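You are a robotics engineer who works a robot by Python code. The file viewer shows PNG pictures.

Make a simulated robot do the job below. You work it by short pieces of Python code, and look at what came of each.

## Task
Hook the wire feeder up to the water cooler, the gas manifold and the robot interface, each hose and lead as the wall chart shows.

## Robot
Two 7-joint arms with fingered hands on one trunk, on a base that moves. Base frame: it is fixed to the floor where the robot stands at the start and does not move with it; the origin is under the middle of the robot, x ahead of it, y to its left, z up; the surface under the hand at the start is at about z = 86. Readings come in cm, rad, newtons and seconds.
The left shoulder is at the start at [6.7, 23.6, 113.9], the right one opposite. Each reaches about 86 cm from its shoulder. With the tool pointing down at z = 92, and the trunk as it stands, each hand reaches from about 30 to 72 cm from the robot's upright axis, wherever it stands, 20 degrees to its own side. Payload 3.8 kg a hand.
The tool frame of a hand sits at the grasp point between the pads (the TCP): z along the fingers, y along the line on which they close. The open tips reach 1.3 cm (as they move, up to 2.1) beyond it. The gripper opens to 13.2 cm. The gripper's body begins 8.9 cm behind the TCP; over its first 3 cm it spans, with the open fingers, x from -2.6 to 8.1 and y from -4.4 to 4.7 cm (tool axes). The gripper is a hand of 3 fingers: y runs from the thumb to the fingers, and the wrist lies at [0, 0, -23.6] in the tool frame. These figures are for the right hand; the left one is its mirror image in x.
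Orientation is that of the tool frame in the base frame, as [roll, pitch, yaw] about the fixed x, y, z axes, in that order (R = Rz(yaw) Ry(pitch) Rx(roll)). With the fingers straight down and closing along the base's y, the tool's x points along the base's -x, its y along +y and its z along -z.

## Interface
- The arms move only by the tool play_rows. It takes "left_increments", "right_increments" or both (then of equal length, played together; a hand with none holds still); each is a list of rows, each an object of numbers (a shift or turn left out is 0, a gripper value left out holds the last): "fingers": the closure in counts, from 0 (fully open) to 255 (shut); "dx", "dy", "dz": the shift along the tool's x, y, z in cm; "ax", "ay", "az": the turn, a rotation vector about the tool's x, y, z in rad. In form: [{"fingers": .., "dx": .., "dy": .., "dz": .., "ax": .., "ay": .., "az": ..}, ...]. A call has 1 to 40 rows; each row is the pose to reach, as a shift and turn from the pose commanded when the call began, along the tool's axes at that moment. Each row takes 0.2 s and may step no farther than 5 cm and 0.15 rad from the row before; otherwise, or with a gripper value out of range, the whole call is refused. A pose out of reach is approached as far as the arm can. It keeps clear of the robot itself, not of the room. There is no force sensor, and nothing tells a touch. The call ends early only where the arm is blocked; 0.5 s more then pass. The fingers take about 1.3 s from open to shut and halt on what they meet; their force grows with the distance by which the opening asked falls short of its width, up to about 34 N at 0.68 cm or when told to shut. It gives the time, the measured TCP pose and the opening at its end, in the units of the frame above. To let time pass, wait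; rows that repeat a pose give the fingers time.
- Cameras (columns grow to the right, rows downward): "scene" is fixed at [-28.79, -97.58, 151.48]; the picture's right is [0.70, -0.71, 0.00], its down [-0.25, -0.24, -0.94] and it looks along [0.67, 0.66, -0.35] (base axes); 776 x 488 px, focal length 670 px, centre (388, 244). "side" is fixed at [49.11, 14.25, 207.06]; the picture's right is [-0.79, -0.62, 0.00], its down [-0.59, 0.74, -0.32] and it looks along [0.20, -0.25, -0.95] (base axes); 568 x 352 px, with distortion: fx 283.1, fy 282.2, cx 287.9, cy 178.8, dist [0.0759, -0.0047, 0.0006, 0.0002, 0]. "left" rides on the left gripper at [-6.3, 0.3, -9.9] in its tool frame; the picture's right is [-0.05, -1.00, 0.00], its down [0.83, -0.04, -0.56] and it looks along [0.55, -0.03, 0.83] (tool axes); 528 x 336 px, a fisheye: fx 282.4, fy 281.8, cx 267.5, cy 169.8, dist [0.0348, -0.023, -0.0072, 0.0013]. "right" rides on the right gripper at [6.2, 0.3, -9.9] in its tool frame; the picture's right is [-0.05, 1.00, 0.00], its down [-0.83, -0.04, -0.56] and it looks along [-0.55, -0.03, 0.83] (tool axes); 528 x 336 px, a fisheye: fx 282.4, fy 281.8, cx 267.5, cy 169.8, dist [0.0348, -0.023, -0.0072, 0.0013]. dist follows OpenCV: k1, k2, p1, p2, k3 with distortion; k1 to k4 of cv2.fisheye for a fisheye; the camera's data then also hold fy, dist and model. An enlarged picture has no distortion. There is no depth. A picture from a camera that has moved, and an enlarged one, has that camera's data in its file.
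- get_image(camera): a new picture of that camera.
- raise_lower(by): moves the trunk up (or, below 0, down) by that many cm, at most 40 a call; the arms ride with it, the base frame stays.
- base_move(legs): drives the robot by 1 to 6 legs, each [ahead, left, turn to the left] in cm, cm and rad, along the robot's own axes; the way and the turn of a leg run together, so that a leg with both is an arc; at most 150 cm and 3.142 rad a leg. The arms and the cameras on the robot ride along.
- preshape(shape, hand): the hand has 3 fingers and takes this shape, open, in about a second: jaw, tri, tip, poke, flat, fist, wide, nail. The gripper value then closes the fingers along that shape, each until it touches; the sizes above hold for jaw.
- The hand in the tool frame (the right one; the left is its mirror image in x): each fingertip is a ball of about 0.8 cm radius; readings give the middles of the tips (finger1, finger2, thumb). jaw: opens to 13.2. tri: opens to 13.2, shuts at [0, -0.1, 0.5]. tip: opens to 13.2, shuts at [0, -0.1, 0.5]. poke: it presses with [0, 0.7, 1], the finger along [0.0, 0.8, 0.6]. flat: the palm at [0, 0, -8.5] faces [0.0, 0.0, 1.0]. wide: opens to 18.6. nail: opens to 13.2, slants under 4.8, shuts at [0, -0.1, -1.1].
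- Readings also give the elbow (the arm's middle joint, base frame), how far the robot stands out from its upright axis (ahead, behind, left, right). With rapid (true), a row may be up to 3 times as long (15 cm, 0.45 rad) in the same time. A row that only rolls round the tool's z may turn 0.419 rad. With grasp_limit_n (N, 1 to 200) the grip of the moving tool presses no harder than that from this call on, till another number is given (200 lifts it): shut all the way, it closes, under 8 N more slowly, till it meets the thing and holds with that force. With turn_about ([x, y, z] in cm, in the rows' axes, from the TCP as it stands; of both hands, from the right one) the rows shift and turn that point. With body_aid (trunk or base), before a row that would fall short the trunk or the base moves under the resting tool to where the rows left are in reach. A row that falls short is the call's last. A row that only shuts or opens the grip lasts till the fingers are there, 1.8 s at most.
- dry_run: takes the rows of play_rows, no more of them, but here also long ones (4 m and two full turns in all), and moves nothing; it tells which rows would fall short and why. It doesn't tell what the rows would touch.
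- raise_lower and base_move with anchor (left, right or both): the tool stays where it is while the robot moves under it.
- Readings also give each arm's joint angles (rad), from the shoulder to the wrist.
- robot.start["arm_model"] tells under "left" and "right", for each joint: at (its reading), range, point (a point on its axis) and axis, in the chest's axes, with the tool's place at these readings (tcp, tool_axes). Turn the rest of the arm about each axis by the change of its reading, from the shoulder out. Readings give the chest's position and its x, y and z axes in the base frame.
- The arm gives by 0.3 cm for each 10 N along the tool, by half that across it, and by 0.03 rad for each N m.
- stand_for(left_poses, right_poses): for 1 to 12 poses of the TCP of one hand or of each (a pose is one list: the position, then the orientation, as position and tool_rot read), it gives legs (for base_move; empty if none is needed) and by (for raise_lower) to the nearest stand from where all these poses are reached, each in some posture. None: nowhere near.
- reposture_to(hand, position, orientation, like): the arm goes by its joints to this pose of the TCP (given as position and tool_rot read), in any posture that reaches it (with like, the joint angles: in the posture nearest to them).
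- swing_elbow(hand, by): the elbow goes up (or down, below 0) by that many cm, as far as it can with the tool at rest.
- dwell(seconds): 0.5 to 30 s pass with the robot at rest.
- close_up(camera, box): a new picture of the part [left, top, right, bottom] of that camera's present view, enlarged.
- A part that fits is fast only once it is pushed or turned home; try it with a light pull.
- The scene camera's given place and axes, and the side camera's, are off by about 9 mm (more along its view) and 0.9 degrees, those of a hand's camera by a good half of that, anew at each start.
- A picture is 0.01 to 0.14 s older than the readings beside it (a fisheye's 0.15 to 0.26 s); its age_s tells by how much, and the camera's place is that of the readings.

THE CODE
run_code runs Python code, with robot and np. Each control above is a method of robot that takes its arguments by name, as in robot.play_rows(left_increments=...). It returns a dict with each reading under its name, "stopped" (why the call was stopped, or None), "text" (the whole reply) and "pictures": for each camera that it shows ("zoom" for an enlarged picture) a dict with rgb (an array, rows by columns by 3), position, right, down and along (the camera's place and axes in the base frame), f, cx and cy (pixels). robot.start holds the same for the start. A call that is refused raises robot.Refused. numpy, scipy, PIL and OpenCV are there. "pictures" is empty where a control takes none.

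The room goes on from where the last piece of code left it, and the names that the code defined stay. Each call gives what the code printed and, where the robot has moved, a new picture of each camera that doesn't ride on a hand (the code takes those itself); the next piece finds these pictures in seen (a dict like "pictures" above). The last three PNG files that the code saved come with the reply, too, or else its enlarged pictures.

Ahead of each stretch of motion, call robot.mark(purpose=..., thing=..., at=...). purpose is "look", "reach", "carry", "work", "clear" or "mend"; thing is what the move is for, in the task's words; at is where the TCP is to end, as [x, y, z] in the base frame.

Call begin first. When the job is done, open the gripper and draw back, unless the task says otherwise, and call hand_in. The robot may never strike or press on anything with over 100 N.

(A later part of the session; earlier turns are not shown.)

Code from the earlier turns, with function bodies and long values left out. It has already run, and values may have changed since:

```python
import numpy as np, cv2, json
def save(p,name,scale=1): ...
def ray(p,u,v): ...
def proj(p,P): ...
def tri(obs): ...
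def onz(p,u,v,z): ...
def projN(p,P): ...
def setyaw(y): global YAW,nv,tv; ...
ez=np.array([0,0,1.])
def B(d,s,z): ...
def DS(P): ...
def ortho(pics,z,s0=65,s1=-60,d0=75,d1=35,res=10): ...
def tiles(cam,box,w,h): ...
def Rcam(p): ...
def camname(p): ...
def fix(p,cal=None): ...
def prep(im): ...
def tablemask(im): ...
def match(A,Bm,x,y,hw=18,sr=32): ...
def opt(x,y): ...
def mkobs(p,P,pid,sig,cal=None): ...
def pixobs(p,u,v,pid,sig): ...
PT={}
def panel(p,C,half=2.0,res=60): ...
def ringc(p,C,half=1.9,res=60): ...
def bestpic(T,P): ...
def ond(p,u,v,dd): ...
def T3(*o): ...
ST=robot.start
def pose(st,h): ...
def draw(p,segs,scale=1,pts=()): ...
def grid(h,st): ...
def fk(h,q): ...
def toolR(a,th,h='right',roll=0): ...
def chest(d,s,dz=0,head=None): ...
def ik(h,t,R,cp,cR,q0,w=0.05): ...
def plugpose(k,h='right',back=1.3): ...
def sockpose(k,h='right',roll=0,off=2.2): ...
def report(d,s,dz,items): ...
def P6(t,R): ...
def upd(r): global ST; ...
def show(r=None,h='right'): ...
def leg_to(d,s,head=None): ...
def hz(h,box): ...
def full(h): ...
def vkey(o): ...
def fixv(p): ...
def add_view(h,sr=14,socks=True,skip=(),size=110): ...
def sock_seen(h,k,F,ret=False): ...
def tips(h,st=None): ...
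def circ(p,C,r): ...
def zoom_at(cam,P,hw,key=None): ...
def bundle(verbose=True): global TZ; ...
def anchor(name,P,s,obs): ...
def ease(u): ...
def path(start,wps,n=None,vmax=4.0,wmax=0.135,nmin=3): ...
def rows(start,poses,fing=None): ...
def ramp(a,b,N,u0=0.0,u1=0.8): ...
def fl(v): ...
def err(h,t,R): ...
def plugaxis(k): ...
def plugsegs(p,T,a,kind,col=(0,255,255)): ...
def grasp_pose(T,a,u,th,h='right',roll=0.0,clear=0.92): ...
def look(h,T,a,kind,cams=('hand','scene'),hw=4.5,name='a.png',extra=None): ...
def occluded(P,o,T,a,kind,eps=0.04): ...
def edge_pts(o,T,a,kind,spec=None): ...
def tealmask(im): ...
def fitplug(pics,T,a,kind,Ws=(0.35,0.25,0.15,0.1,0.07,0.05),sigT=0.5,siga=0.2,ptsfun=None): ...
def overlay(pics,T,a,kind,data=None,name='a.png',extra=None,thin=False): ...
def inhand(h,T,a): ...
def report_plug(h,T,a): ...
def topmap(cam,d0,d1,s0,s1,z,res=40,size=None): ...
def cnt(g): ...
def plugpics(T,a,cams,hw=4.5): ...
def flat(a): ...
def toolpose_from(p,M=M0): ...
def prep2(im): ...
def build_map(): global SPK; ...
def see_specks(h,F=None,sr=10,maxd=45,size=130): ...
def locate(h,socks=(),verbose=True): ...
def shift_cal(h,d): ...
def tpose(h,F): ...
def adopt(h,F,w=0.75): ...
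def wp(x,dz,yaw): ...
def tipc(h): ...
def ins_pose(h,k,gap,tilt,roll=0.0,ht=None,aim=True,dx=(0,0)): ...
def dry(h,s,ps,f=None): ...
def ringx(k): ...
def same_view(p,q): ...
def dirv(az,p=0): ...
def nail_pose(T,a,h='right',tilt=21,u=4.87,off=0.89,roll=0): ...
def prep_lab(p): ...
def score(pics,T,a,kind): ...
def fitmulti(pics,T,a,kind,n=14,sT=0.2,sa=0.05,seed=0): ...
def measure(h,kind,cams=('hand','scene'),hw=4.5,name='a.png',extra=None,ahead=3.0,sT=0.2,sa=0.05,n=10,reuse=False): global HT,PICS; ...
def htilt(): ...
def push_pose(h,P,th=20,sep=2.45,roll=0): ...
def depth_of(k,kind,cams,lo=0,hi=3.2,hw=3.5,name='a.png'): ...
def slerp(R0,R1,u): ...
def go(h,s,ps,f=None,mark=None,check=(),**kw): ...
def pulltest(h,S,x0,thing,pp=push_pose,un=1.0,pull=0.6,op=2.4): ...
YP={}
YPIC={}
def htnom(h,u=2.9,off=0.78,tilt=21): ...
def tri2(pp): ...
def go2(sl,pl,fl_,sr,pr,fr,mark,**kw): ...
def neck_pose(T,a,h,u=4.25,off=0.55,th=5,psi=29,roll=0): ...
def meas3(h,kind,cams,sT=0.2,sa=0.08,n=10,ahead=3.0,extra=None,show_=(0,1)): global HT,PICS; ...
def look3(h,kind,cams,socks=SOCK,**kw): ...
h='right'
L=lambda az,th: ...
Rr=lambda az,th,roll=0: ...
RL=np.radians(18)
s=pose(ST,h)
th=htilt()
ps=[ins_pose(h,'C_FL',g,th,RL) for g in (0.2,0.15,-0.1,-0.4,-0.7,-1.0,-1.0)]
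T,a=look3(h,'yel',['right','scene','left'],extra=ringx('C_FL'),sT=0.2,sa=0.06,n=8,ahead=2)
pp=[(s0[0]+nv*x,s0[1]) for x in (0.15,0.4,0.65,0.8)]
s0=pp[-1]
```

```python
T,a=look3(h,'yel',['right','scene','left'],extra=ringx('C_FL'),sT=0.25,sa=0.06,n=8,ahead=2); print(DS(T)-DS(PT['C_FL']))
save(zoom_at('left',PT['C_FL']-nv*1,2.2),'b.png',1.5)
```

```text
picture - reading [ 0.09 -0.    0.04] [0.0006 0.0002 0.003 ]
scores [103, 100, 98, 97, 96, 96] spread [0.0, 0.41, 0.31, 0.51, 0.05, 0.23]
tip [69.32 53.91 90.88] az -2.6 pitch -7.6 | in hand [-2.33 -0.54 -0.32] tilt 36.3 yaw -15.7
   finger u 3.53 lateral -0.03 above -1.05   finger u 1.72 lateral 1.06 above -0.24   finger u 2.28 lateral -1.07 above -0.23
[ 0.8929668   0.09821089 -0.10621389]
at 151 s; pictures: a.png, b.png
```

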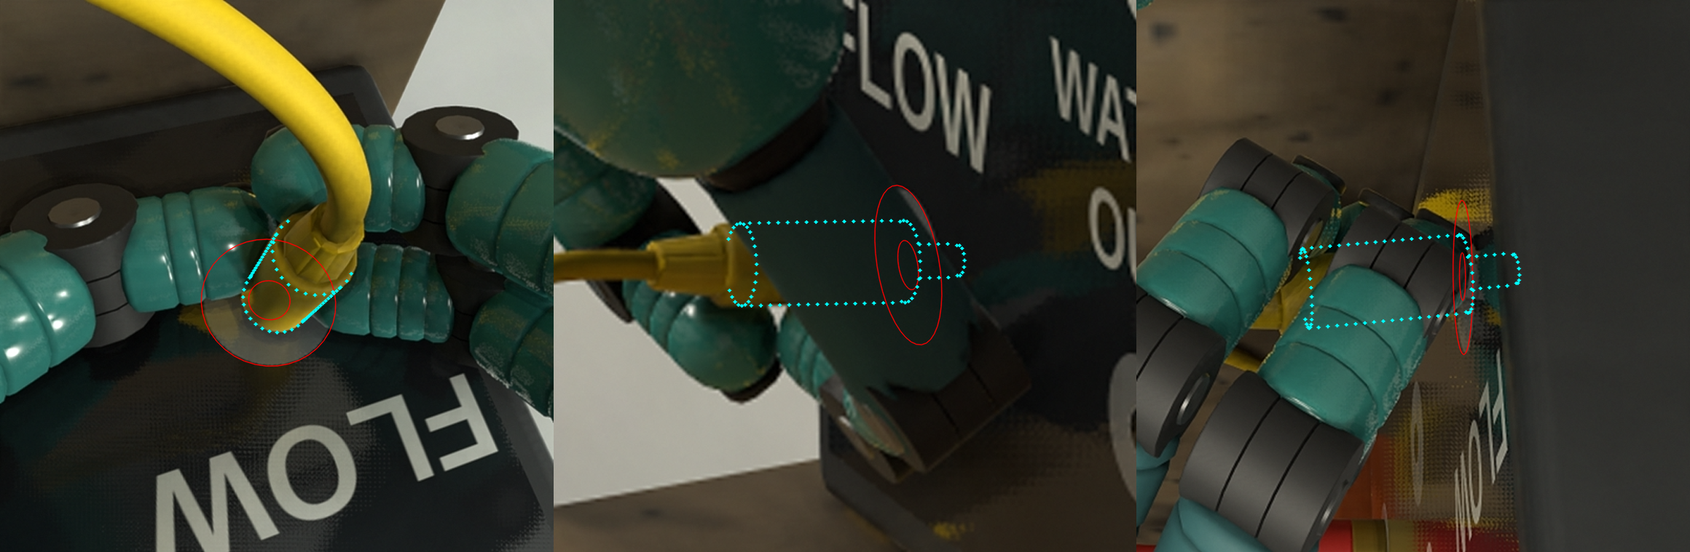

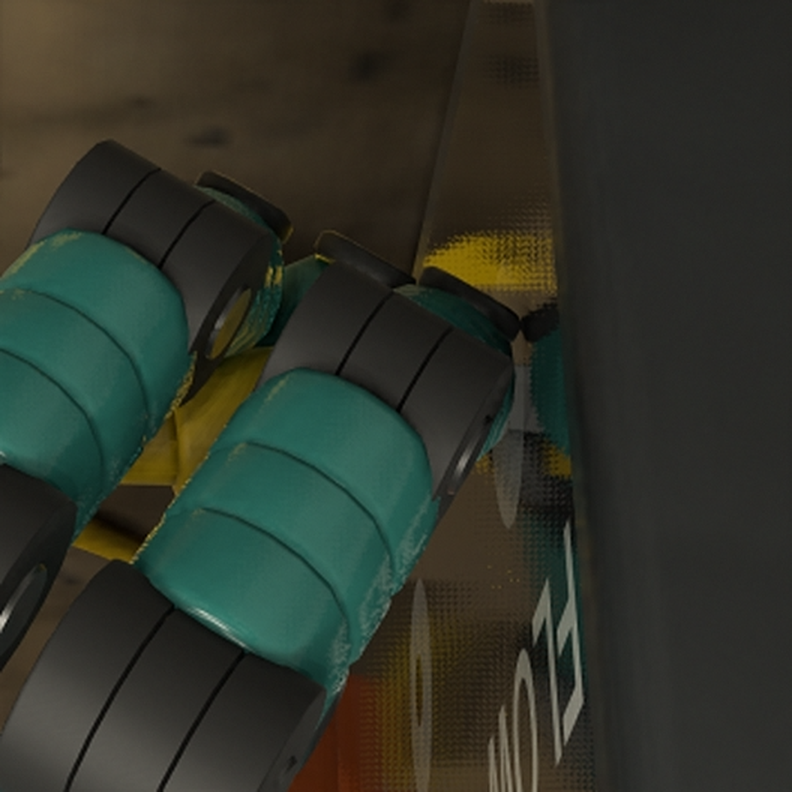

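```python
pp=[(s0[0]-nv*x+ez*z,s0[1]) for x,z in ((0.35,-0.1),(0.6,-0.1),(0.9,0),(1.2,0.1),(1.2,0.1))]
r=go(h,s0,pp,[cnt(0.9),cnt(1.6),cnt(2.2),cnt(2.2),cnt(2.2)],mark=('work','yellow lead, first plug: fingers behind its body'),grasp_limit_n=25); s0=pp[-1]
```

```text
t=152.3 right stopped: None DS [66.54 54.27 90.04] gap 2.4 q [ 2.41 -0.09 -2.31  0.96 -0.95  0.43  2.88] elbow [ 40.  24. 123.] tips [[1.23, 1.96, -1.12], [-1.28, 2.0, -1.1], [0.04, -2.17, -1.17]]
([-0.11, -0.05, 0.08], [0.0023, 0.0061, 0.0007])
at 152 s; pictures: scene, side
```

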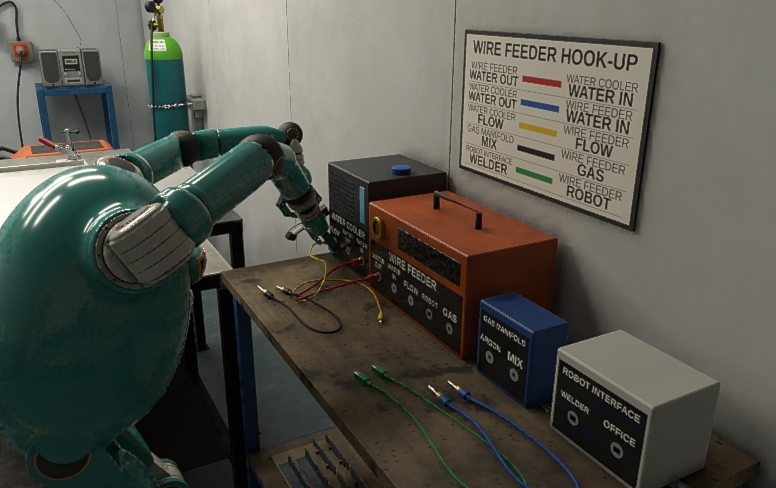

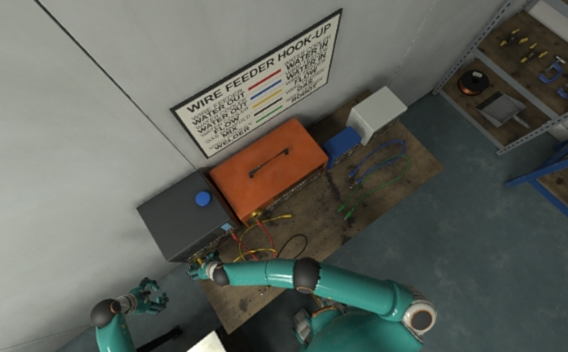

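```python
HT=inhand(h,PT['C_FL']+nv*0.6,nv)
T,a=look3(h,'yel',['right','scene','left'],extra=ringx('C_FL'),sT=0.2,sa=0.08,n=10,ahead=2); print(DS(T)-DS(PT['C_FL']))
save(zoom_at('left',PT['C_FL']-nv*1,2.2),'b.png',1.5)
```

```text
picture - reading [ 0.05  0.04 -0.08] [-0.0019 -0.0004  0.0019]
scores [164, 163, 162, 162, 159, 158] spread [0.0, 0.02, 0.02, 0.03, 0.05, 0.09]
tip [68.87 53.85 91.02] az 3.5 pitch -4.5 | in hand [-2.49 -0.54  0.12] tilt 35.1 yaw -8.9
   finger u 4.10 lateral 1.86 above -1.09   finger u 2.06 lateral 2.22 above 0.05   finger u 2.52 lateral -2.03 above -0.15
[0.43642216 0.03470106 0.03375623]
at 152 s; pictures: a.png, b.png
```

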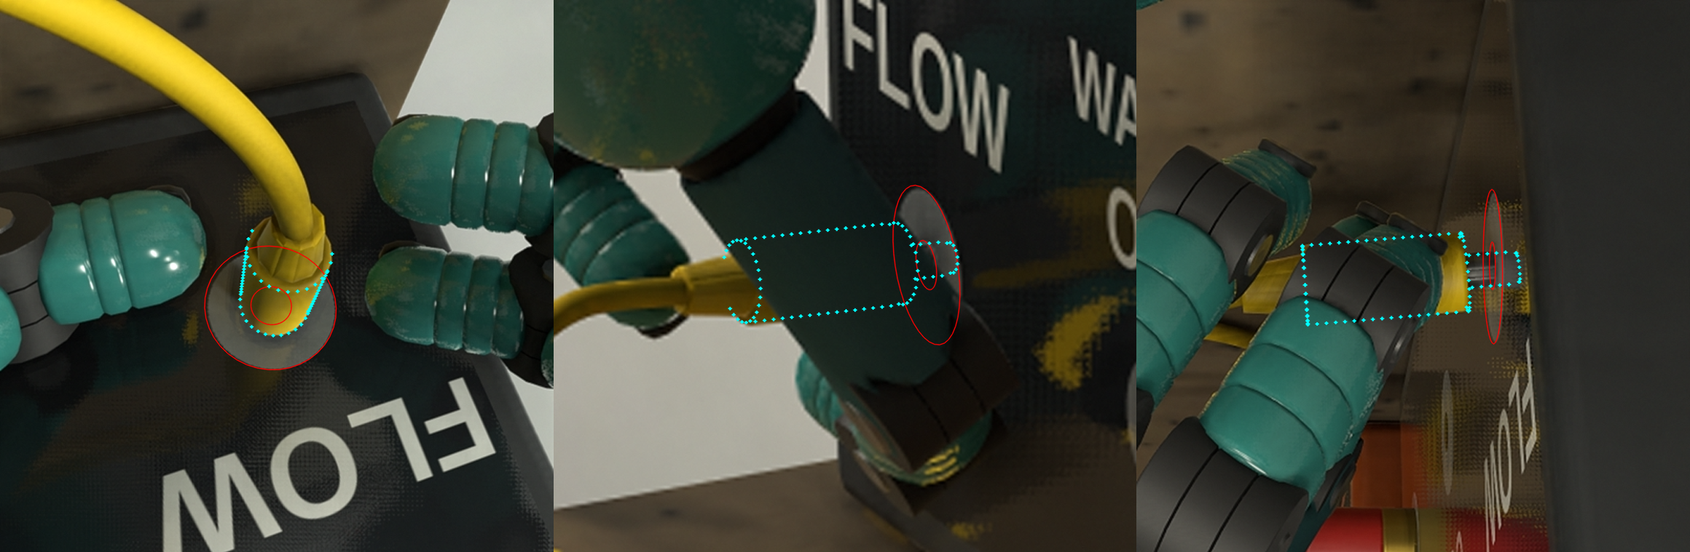

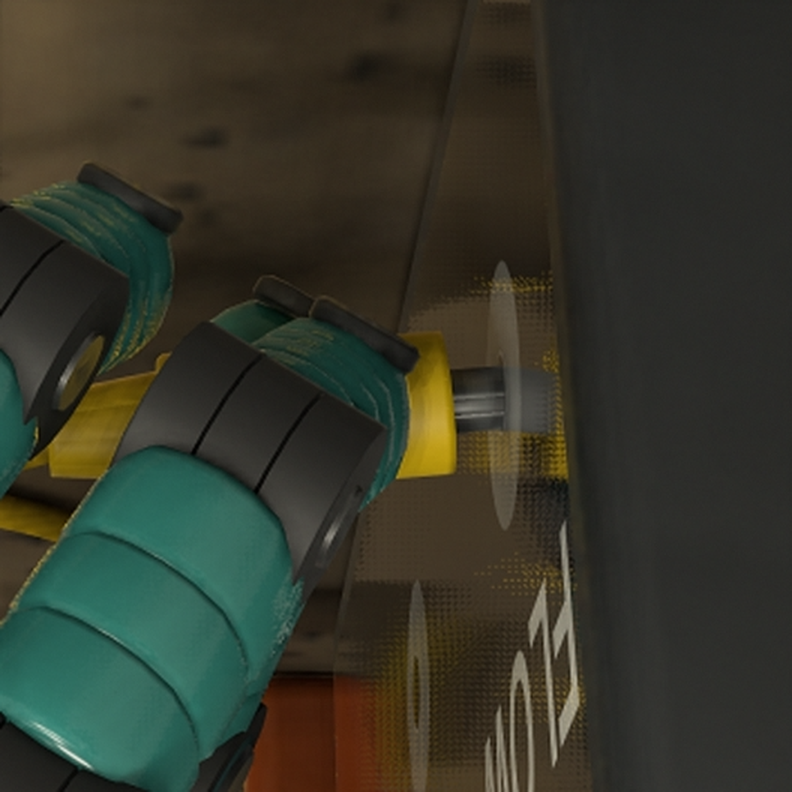

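```python
s=pose(ST,h); S=PT['C_FL']
ppy=lambda h,P:push_pose(h,P,th=25,sep=2.25,roll=18)
P0=T-a*4.5; print(DS(P0-S))
p0=ppy(h,P0); ps=path(s,[p0],n=4)+[p0]
r=go(h,s,ps,[cnt(2.2),cnt(2.0),cnt(1.6),cnt(1.0),cnt(0.8)],mark=('work','yellow lead, first plug, push home in water cooler FLOW'),check=[ppy(h,S-nv*2.2)]); s0=p0
```

```text
[-4.0413902  -0.23773595  0.38727371]
t=154.1 right stopped: None DS [64.34 53.61 90.02] gap 0.83 q [ 2.39 -0.06 -2.18  0.93 -0.98  0.63  2.44] elbow [ 40.  24. 122.] tips [[1.28, 1.27, -1.1], [-1.15, 1.18, -1.12], [-0.05, -1.3, -1.27]]
([-0.05, -0.07, -0.08], [-0.004, 0.0004, 0.0021])
at 154 s; pictures: scene, side
```

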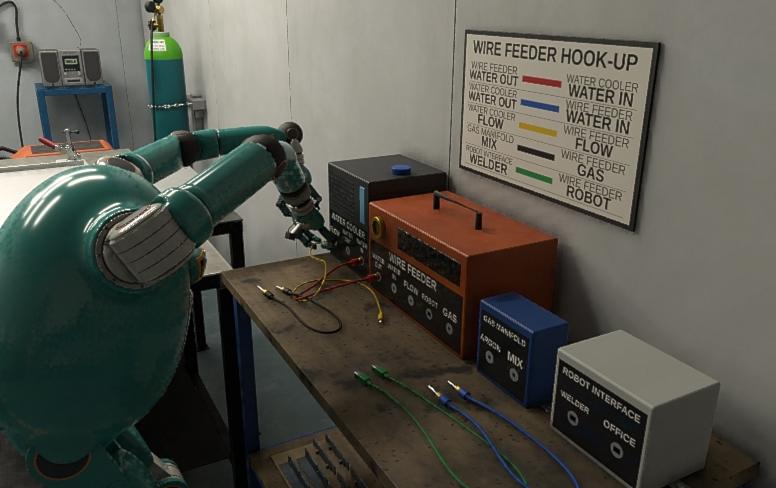

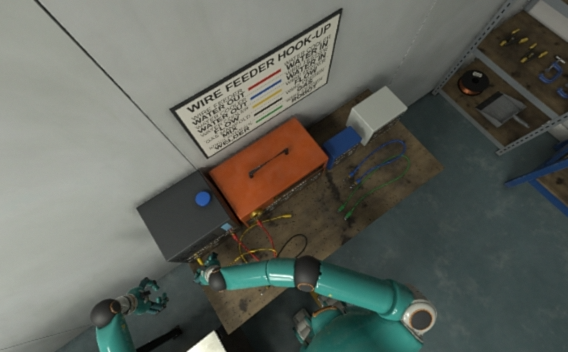

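```python
HT=inhand(h,T,a)
T,a=look3(h,'yel',['right','scene','left'],extra=tipc(h),sT=0.1,sa=0.03,n=6,ahead=3); print(DS(T)-DS(PT['C_FL']))
```

```text
picture - reading [-0.02  0.14  0.08] [-0.0028 -0.0019 -0.0022]
scores [188, 188, 188, 188, 186, 186] spread [0.0, 0.0, 0.0, 0.0, 0.0, 0.01]
tip [68.86 53.86 91.02] az 3.4 pitch -4.7 | in hand [-4.01 -2.03  1.14] tilt 34.3 yaw -25.8
   finger u 6.50 lateral 0.47 above -1.06   finger u 4.67 lateral 1.18 above -0.11   finger u 4.48 lateral -1.22 above 0.14
[0.42940945 0.04885916 0.03760093]
at 154 s; pictures: a.png
```

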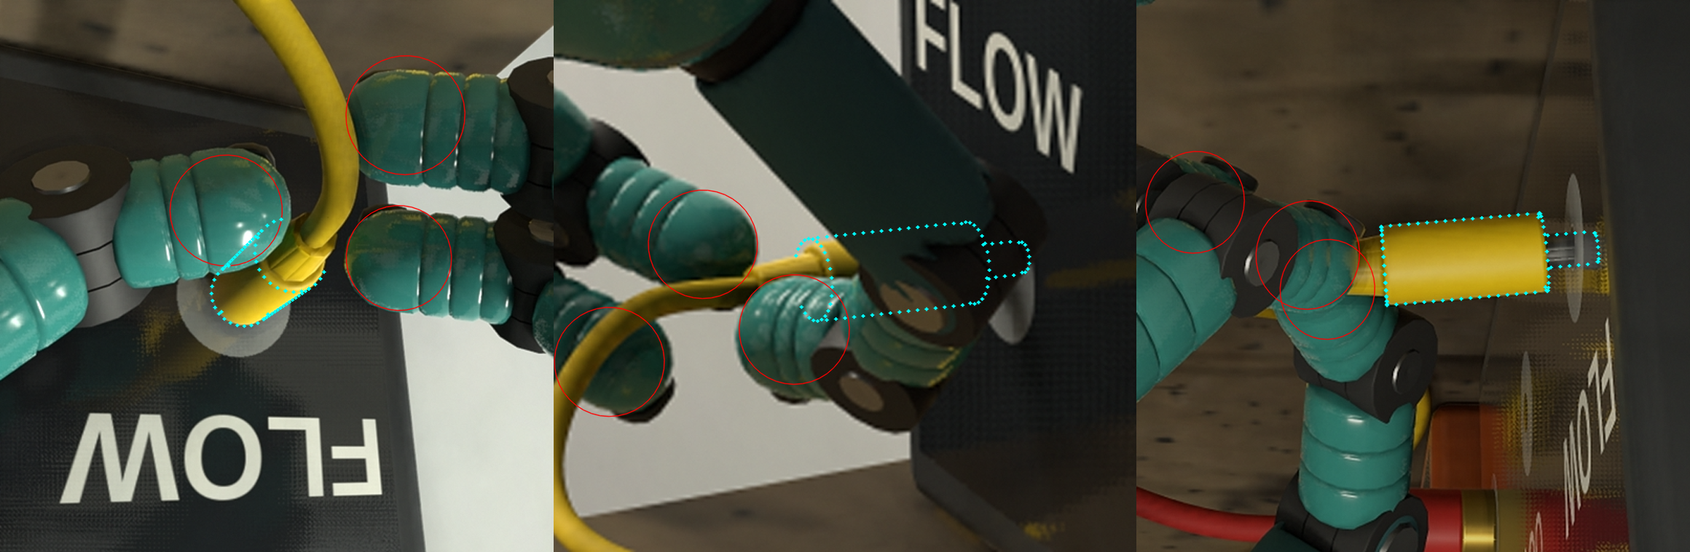

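```python
s=pose(ST,h)
seq=[(-4.0,-0.2,0.37),(-3.9,-0.2,0.35),(-3.7,-0.12,0.22),(-3.45,-0.05,0.08),(-3.15,0,0),(-2.85,0,0),(-2.6,0,0),(-2.55,0,0)]
ps=[ppy(h,S+nv*x+tv*y+ez*z) for x,y,z in seq]
r=go(h,s,ps,[cnt(0.4),cnt(0.1)]+[cnt(0.05)]*6,mark=('work','yellow lead, first plug, push home in water cooler FLOW'),grasp_limit_n=20); s0=ps[-1]
```

```text
t=156.1 right stopped: None DS [65.24 53.95 89.56] gap 0.0 q [ 2.34 -0.08 -2.17  0.85 -0.98  0.65  2.38] elbow [ 40.  24. 121.] tips [[1.14, 0.04, -1.31], [-1.19, 1.1, -1.11], [0.02, -0.6, -1.58]]
([-0.64, 0.04, -0.15], [0.0045, -0.0065, 0.0077])
at 156 s; pictures: scene, side
```

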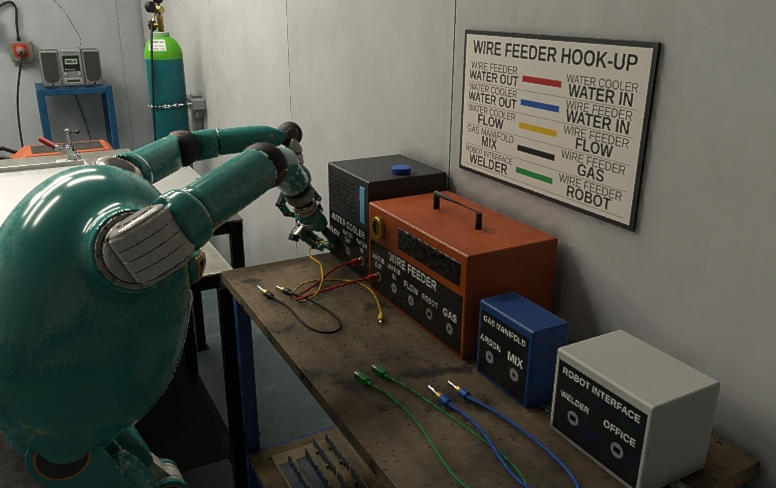

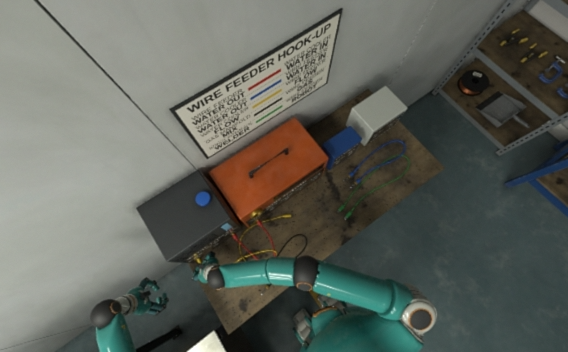

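```python
HT=inhand(h,S+nv*0.85,nv)
T,a=look3(h,'yel',['right','scene','left'],extra=tipc(h),sT=0.12,sa=0.04,n=6,ahead=3); print(DS(T)-DS(PT['C_FL']))
save(zoom_at('left',PT['C_FL']-nv*1,2.2),'b.png',1.5)
```

```text
picture - reading [0.08 0.12 0.01] [ 0.0021 -0.0007 -0.0017]
scores [130, 130, 121, 121, 121, 119] spread [0.0, 0.04, 0.24, 0.24, 0.22, 0.35]
tip [68.87 53.85 91.02] az -5.4 pitch -0.8 | in hand [-3.38 -1.85  0.22] tilt 29.9 yaw -34.8
   finger u 4.92 lateral -0.92 above -0.49   finger u 3.79 lateral 0.79 above -0.22   finger u 3.87 lateral -0.96 above 0.21
[0.44232248 0.03586126 0.03685733]
at 156 s; pictures: a.png, b.png
```

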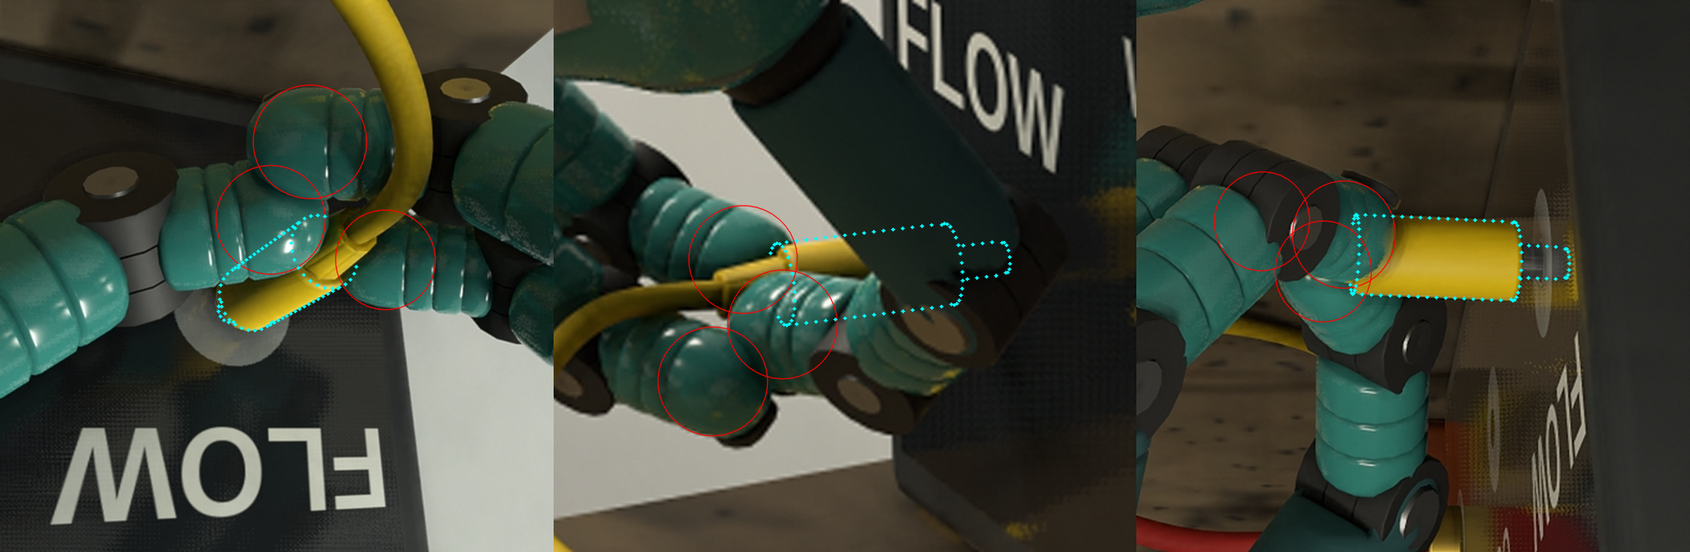

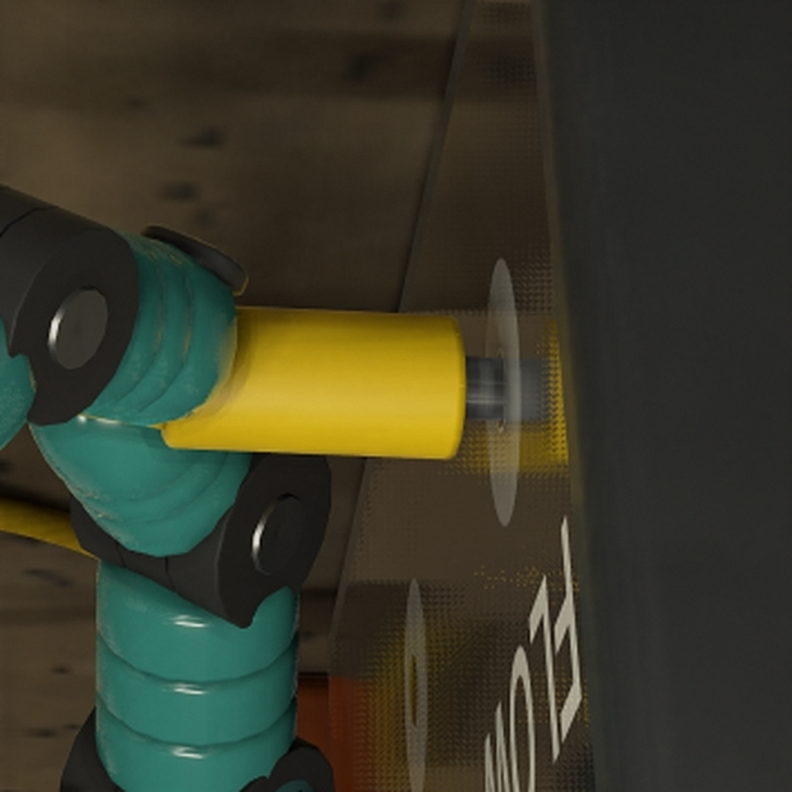

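```python
seq=[(-2.55,-0.15,0.05),(-2.55,-0.3,0.08),(-2.5,-0.38,0.08),(-2.45,-0.38,0.08),(-2.45,-0.38,0.08)]
ps=[ppy(h,S+nv*x+tv*y+ez*z) for x,y,z in seq]
r=go(h,s0,ps,None,mark=('work','yellow lead, first plug, push home in water cooler FLOW')); s0=ps[-1]
```

```text
t=157.2 right stopped: None DS [65.49 53.71 89.6 ] gap 0.0 q [ 2.35 -0.07 -2.17  0.86 -0.98  0.65  2.38] elbow [ 40.  24. 121.] tips [[1.14, 0.04, -1.31], [-1.17, 1.0, -1.07], [0.06, -0.52, -1.43]]
([-0.49, 0.18, -0.19], [0.0035, -0.0047, 0.0087])
at 157 s; pictures: scene, side
```

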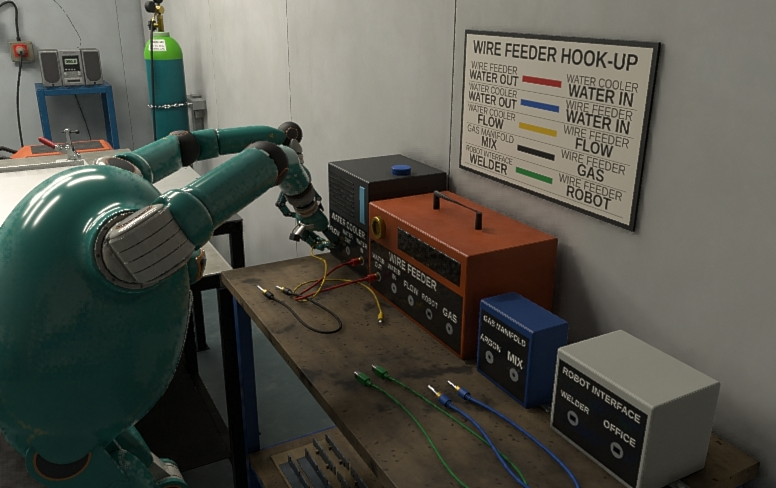

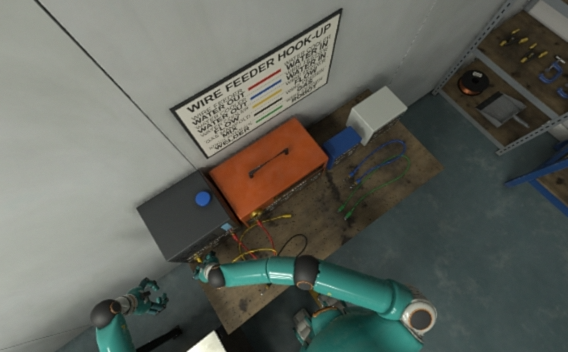

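```python
HT=inhand(h,S+nv*0.65,nv)
T,a=look3(h,'yel',['right','scene','left'],extra=tipc(h),sT=0.15,sa=0.04,n=8,ahead=3); print(DS(T)-DS(PT['C_FL']))
save(zoom_at('left',PT['C_FL']-nv*1,2.2),'b.png',1.5)
```

```text
picture - reading [-0.12  0.08  0.06] [-0.0028 -0.0005 -0.0014]
scores [125, 125, 125, 125, 125, 125] spread [0.0, 0.0, 0.0, 0.0, 0.0, 0.0]
tip [69.02 53.84 91.01] az 1.1 pitch -2.6 | in hand [-3.48 -1.66  0.38] tilt 32.2 yaw -28.5
   finger u 5.04 lateral -0.70 above -0.67   finger u 3.67 lateral 0.91 above -0.27   finger u 4.03 lateral -0.78 above -0.07
[0.59259754 0.02772035 0.0281587 ]
at 157 s; pictures: a.png, b.png
```

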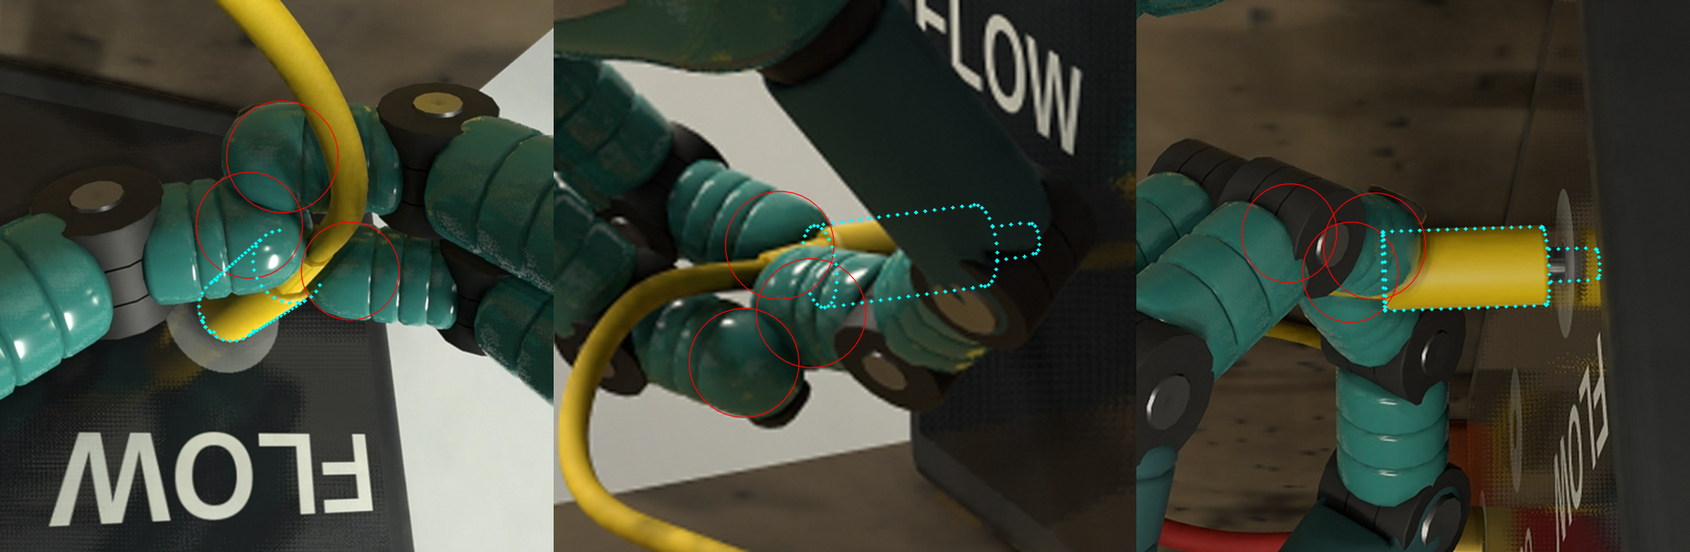

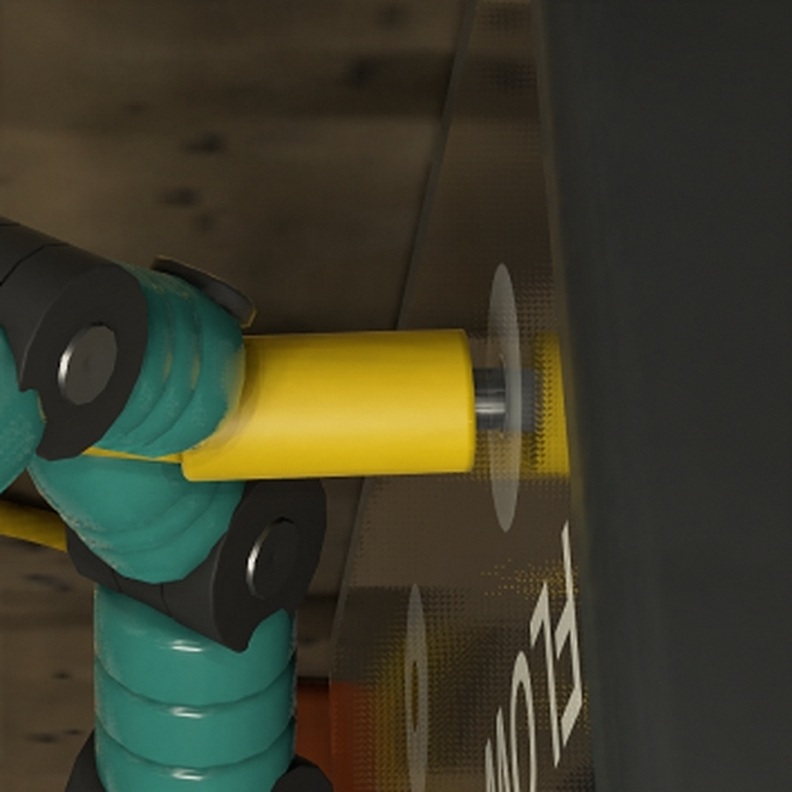

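```python
seq=[(-2.25,-0.35,0.05),(-2.05,-0.33,0.03),(-1.92,-0.33,0.03),(-1.92,-0.33,0.03)]
ps=[ppy(h,S+nv*x+tv*y+ez*z) for x,y,z in seq]
r=go(h,s0,ps,None,mark=('work','yellow lead, first plug, push home in water cooler FLOW')); s0=ps[-1]
```

```text
t=158.1 right stopped: None DS [65.68 53.82 89.49] gap 0.0 q [ 2.33 -0.08 -2.16  0.83 -0.98  0.66  2.36] elbow [ 40.  24. 121.] tips [[1.14, 0.04, -1.31], [-1.17, 1.0, -1.07], [-0.03, -0.4, -1.62]]
([-0.84, 0.23, -0.25], [0.0021, -0.0021, 0.0077])
at 158 s; pictures: scene, side
```

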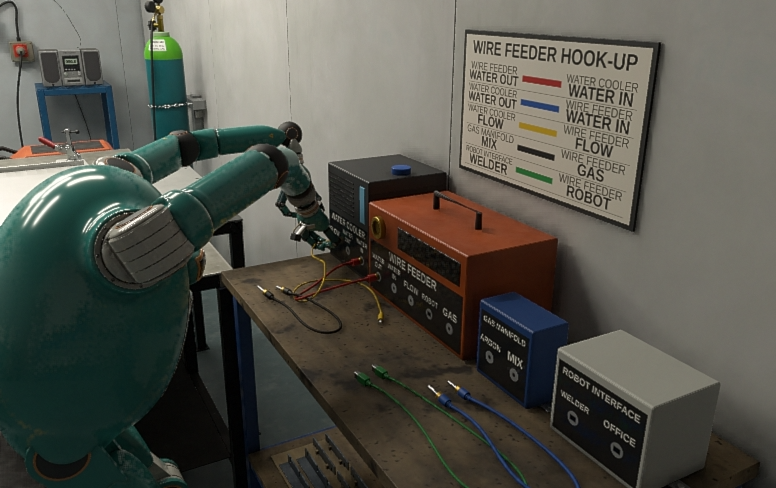

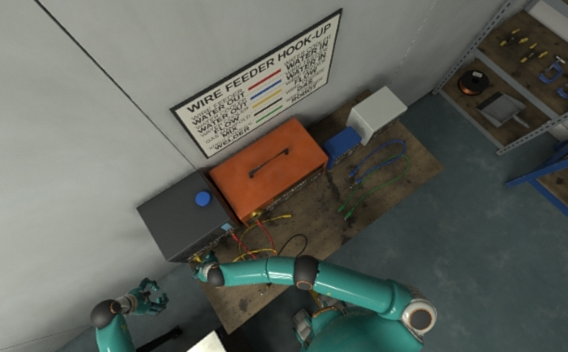

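```python
HT=inhand(h,S+nv*0.85,nv)
T,a=look3(h,'yel',['right','scene','left'],extra=tipc(h),sT=0.15,sa=0.04,n=8,ahead=3); print(DS(T)-DS(PT['C_FL']))
save(zoom_at('left',PT['C_FL']-nv*1,2.2),'b.png',1.5)
```

```text
picture - reading [0.01 0.02 0.12] [ 0.0018 -0.01    0.001 ]
scores [110, 110, 110, 110, 110, 110] spread [0.0, 0.02, 0.0, 0.0, 0.0, 0.0]
tip [69.35 53.83 91.03] az -0.2 pitch -1.5 | in hand [-3.53 -1.73  0.3 ] tilt 30.7 yaw -29.6
   finger u 5.08 lateral -0.74 above -0.65   finger u 3.72 lateral 0.89 above -0.29   finger u 4.12 lateral -0.71 above 0.08
[0.91903885 0.02162604 0.04522583]
at 158 s; pictures: a.png, b.png
```

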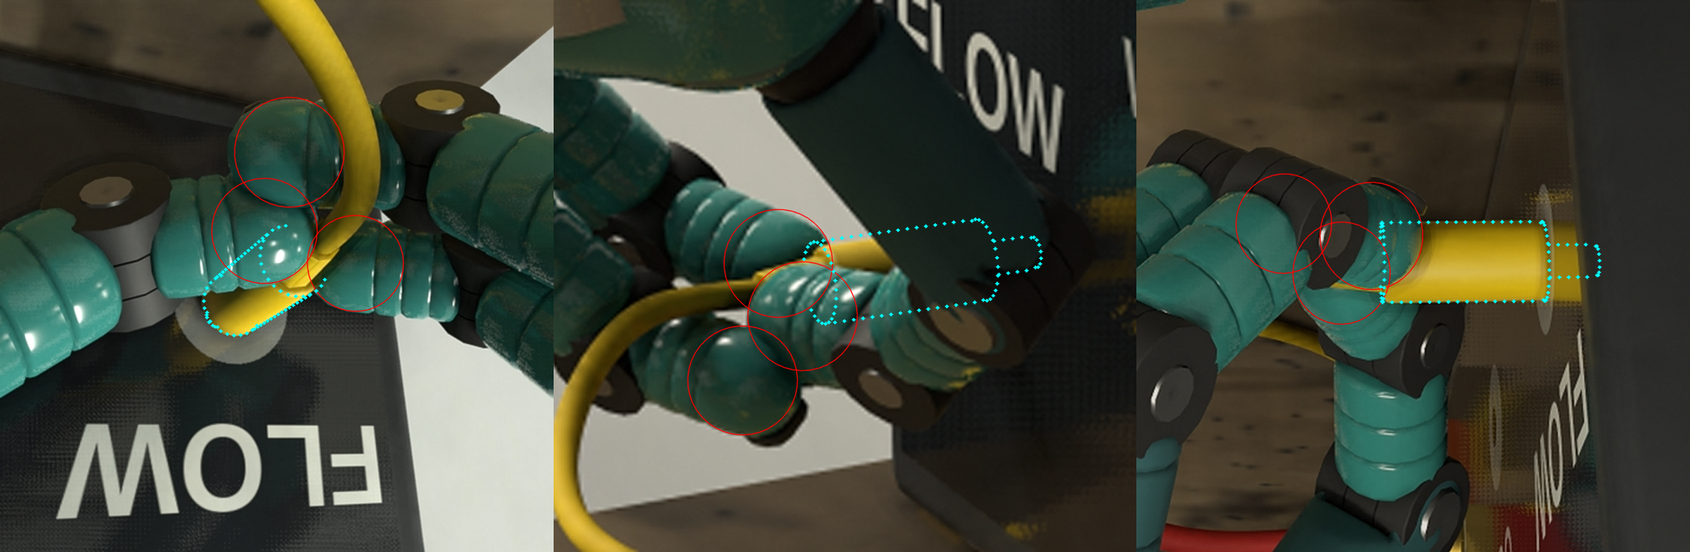

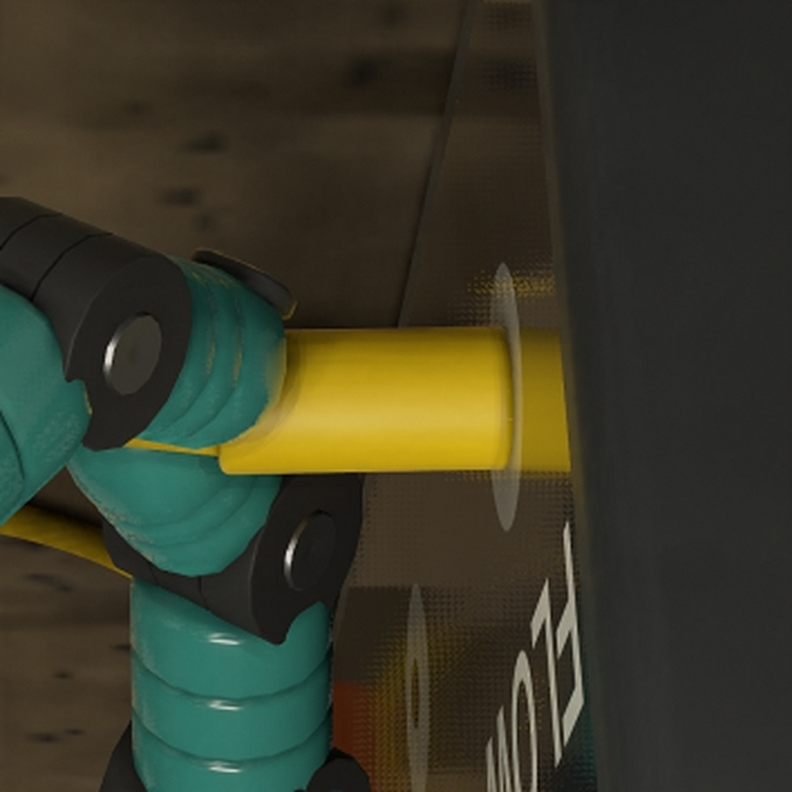

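```python
def pull2(h,s0,thing,un=1.2,pull=0.5,op=2.2,dz=0.0,f=4):
    ps=[(s0[0]-nv*d+ez*dz*min(1,d/un),s0[1]) for d in (un*0.45,un*0.85,un,un+pull*0.6,un+pull,un+pull)]
    r=go(h,s0,ps,[255]*6,mark=('work',thing+': light pull'),grasp_limit_n=f); s0=ps[-1]
    r=go(h,s0,[s0],[cnt(op)],mark=('clear',thing),grasp_limit_n=25); return s0
s0=pull2(h,s0,'yellow lead in water cooler FLOW',un=1.25,pull=0.5)
```

```text
t=159.5 right stopped: None DS [65.07 53.41 89.75] gap 0.0 q [ 2.37 -0.06 -2.18  0.91 -0.99  0.62  2.43] elbow [ 40.  24. 122.] tips [[1.23, 0.08, -1.05], [-1.19, 0.85, -1.07], [0.05, -0.81, -1.25]]
([0.31, -0.17, 0.01], [0.0056, -0.007, -0.0018])
t=160.7 right stopped: None DS [64.87 53.47 89.63] gap 2.14 q [ 2.38 -0.06 -2.18  0.92 -0.99  0.62  2.43] elbow [ 40.  24. 122.] tips [[1.17, 1.9, -1.11], [-1.21, 1.97, -1.01], [-0.02, -2.02, -1.24]]
([0.11, -0.12, -0.11], [0.0047, -0.0053, 0.0012])
at 161 s; pictures: scene, side
```

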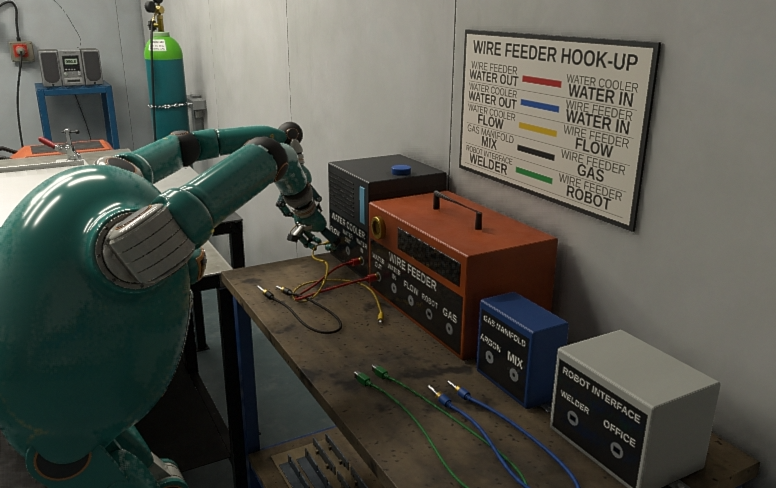

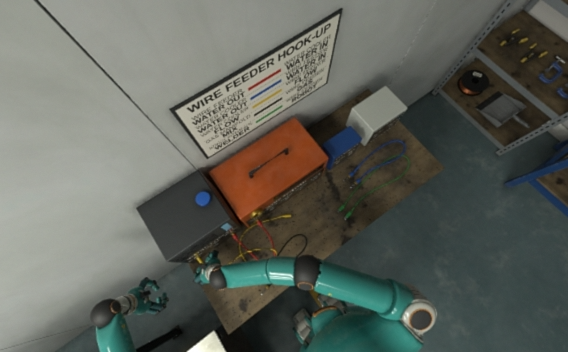

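```python
HT=inhand(h,S+nv*0.9,nv)
T,a=look3(h,'yel',['right','scene','left'],extra=tipc(h),sT=0.1,sa=0.03,n=4,ahead=3); print(DS(T)-DS(PT['C_FL']))
T0=B(60.4,13.1,86.62); a0=dirv(-122,0); pics=[zoom_at('scene',T0-a0*2,5),zoom_at('side',T0-a0*2,7)]; YPIC['y2']=pics
T2,a2=fitmulti(pics,T0,a0,'yel',10,0.3,0.08); YP['y2']=(T2,a2); v=DS(a2); print(DS(T2).round(2),np.degrees(np.arctan2(v[1],v[0])).round(1),np.degrees(np.arcsin(v[2])).round(1))
im=topmap('scene',72,37,60,2,86.5,res=26); save(im,'b.png')
save(zoom_at('scene',B(56,33,89),22),'c.png',1.7)
```

```text
picture - reading [-0.05  0.11  0.03] [-0.0012 -0.0013  0.0006]
scores [194, 194, 194, 194, 194] spread [0.0, 0.0, 0.0, 0.01, 0.01]
tip [69.32 53.89 91.03] az 4.7 pitch 0.9 | in hand [-4.26 -1.81  0.83] tilt 28.5 yaw -24.3
   finger u 6.72 lateral 0.95 above -0.98   finger u 4.80 lateral 1.81 above -0.25   finger u 4.21 lateral -1.94 above 0.24
[0.89208454 0.07711273 0.04384479]
scores [252, 250, 249, 249, 249, 249] spread [0.0, 0.03, 0.03, 0.04, 0.03, 0.04]
[60.63 13.08 86.63] -120.3 1.3
at 161 s; pictures: a.png, b.png, c.png
```

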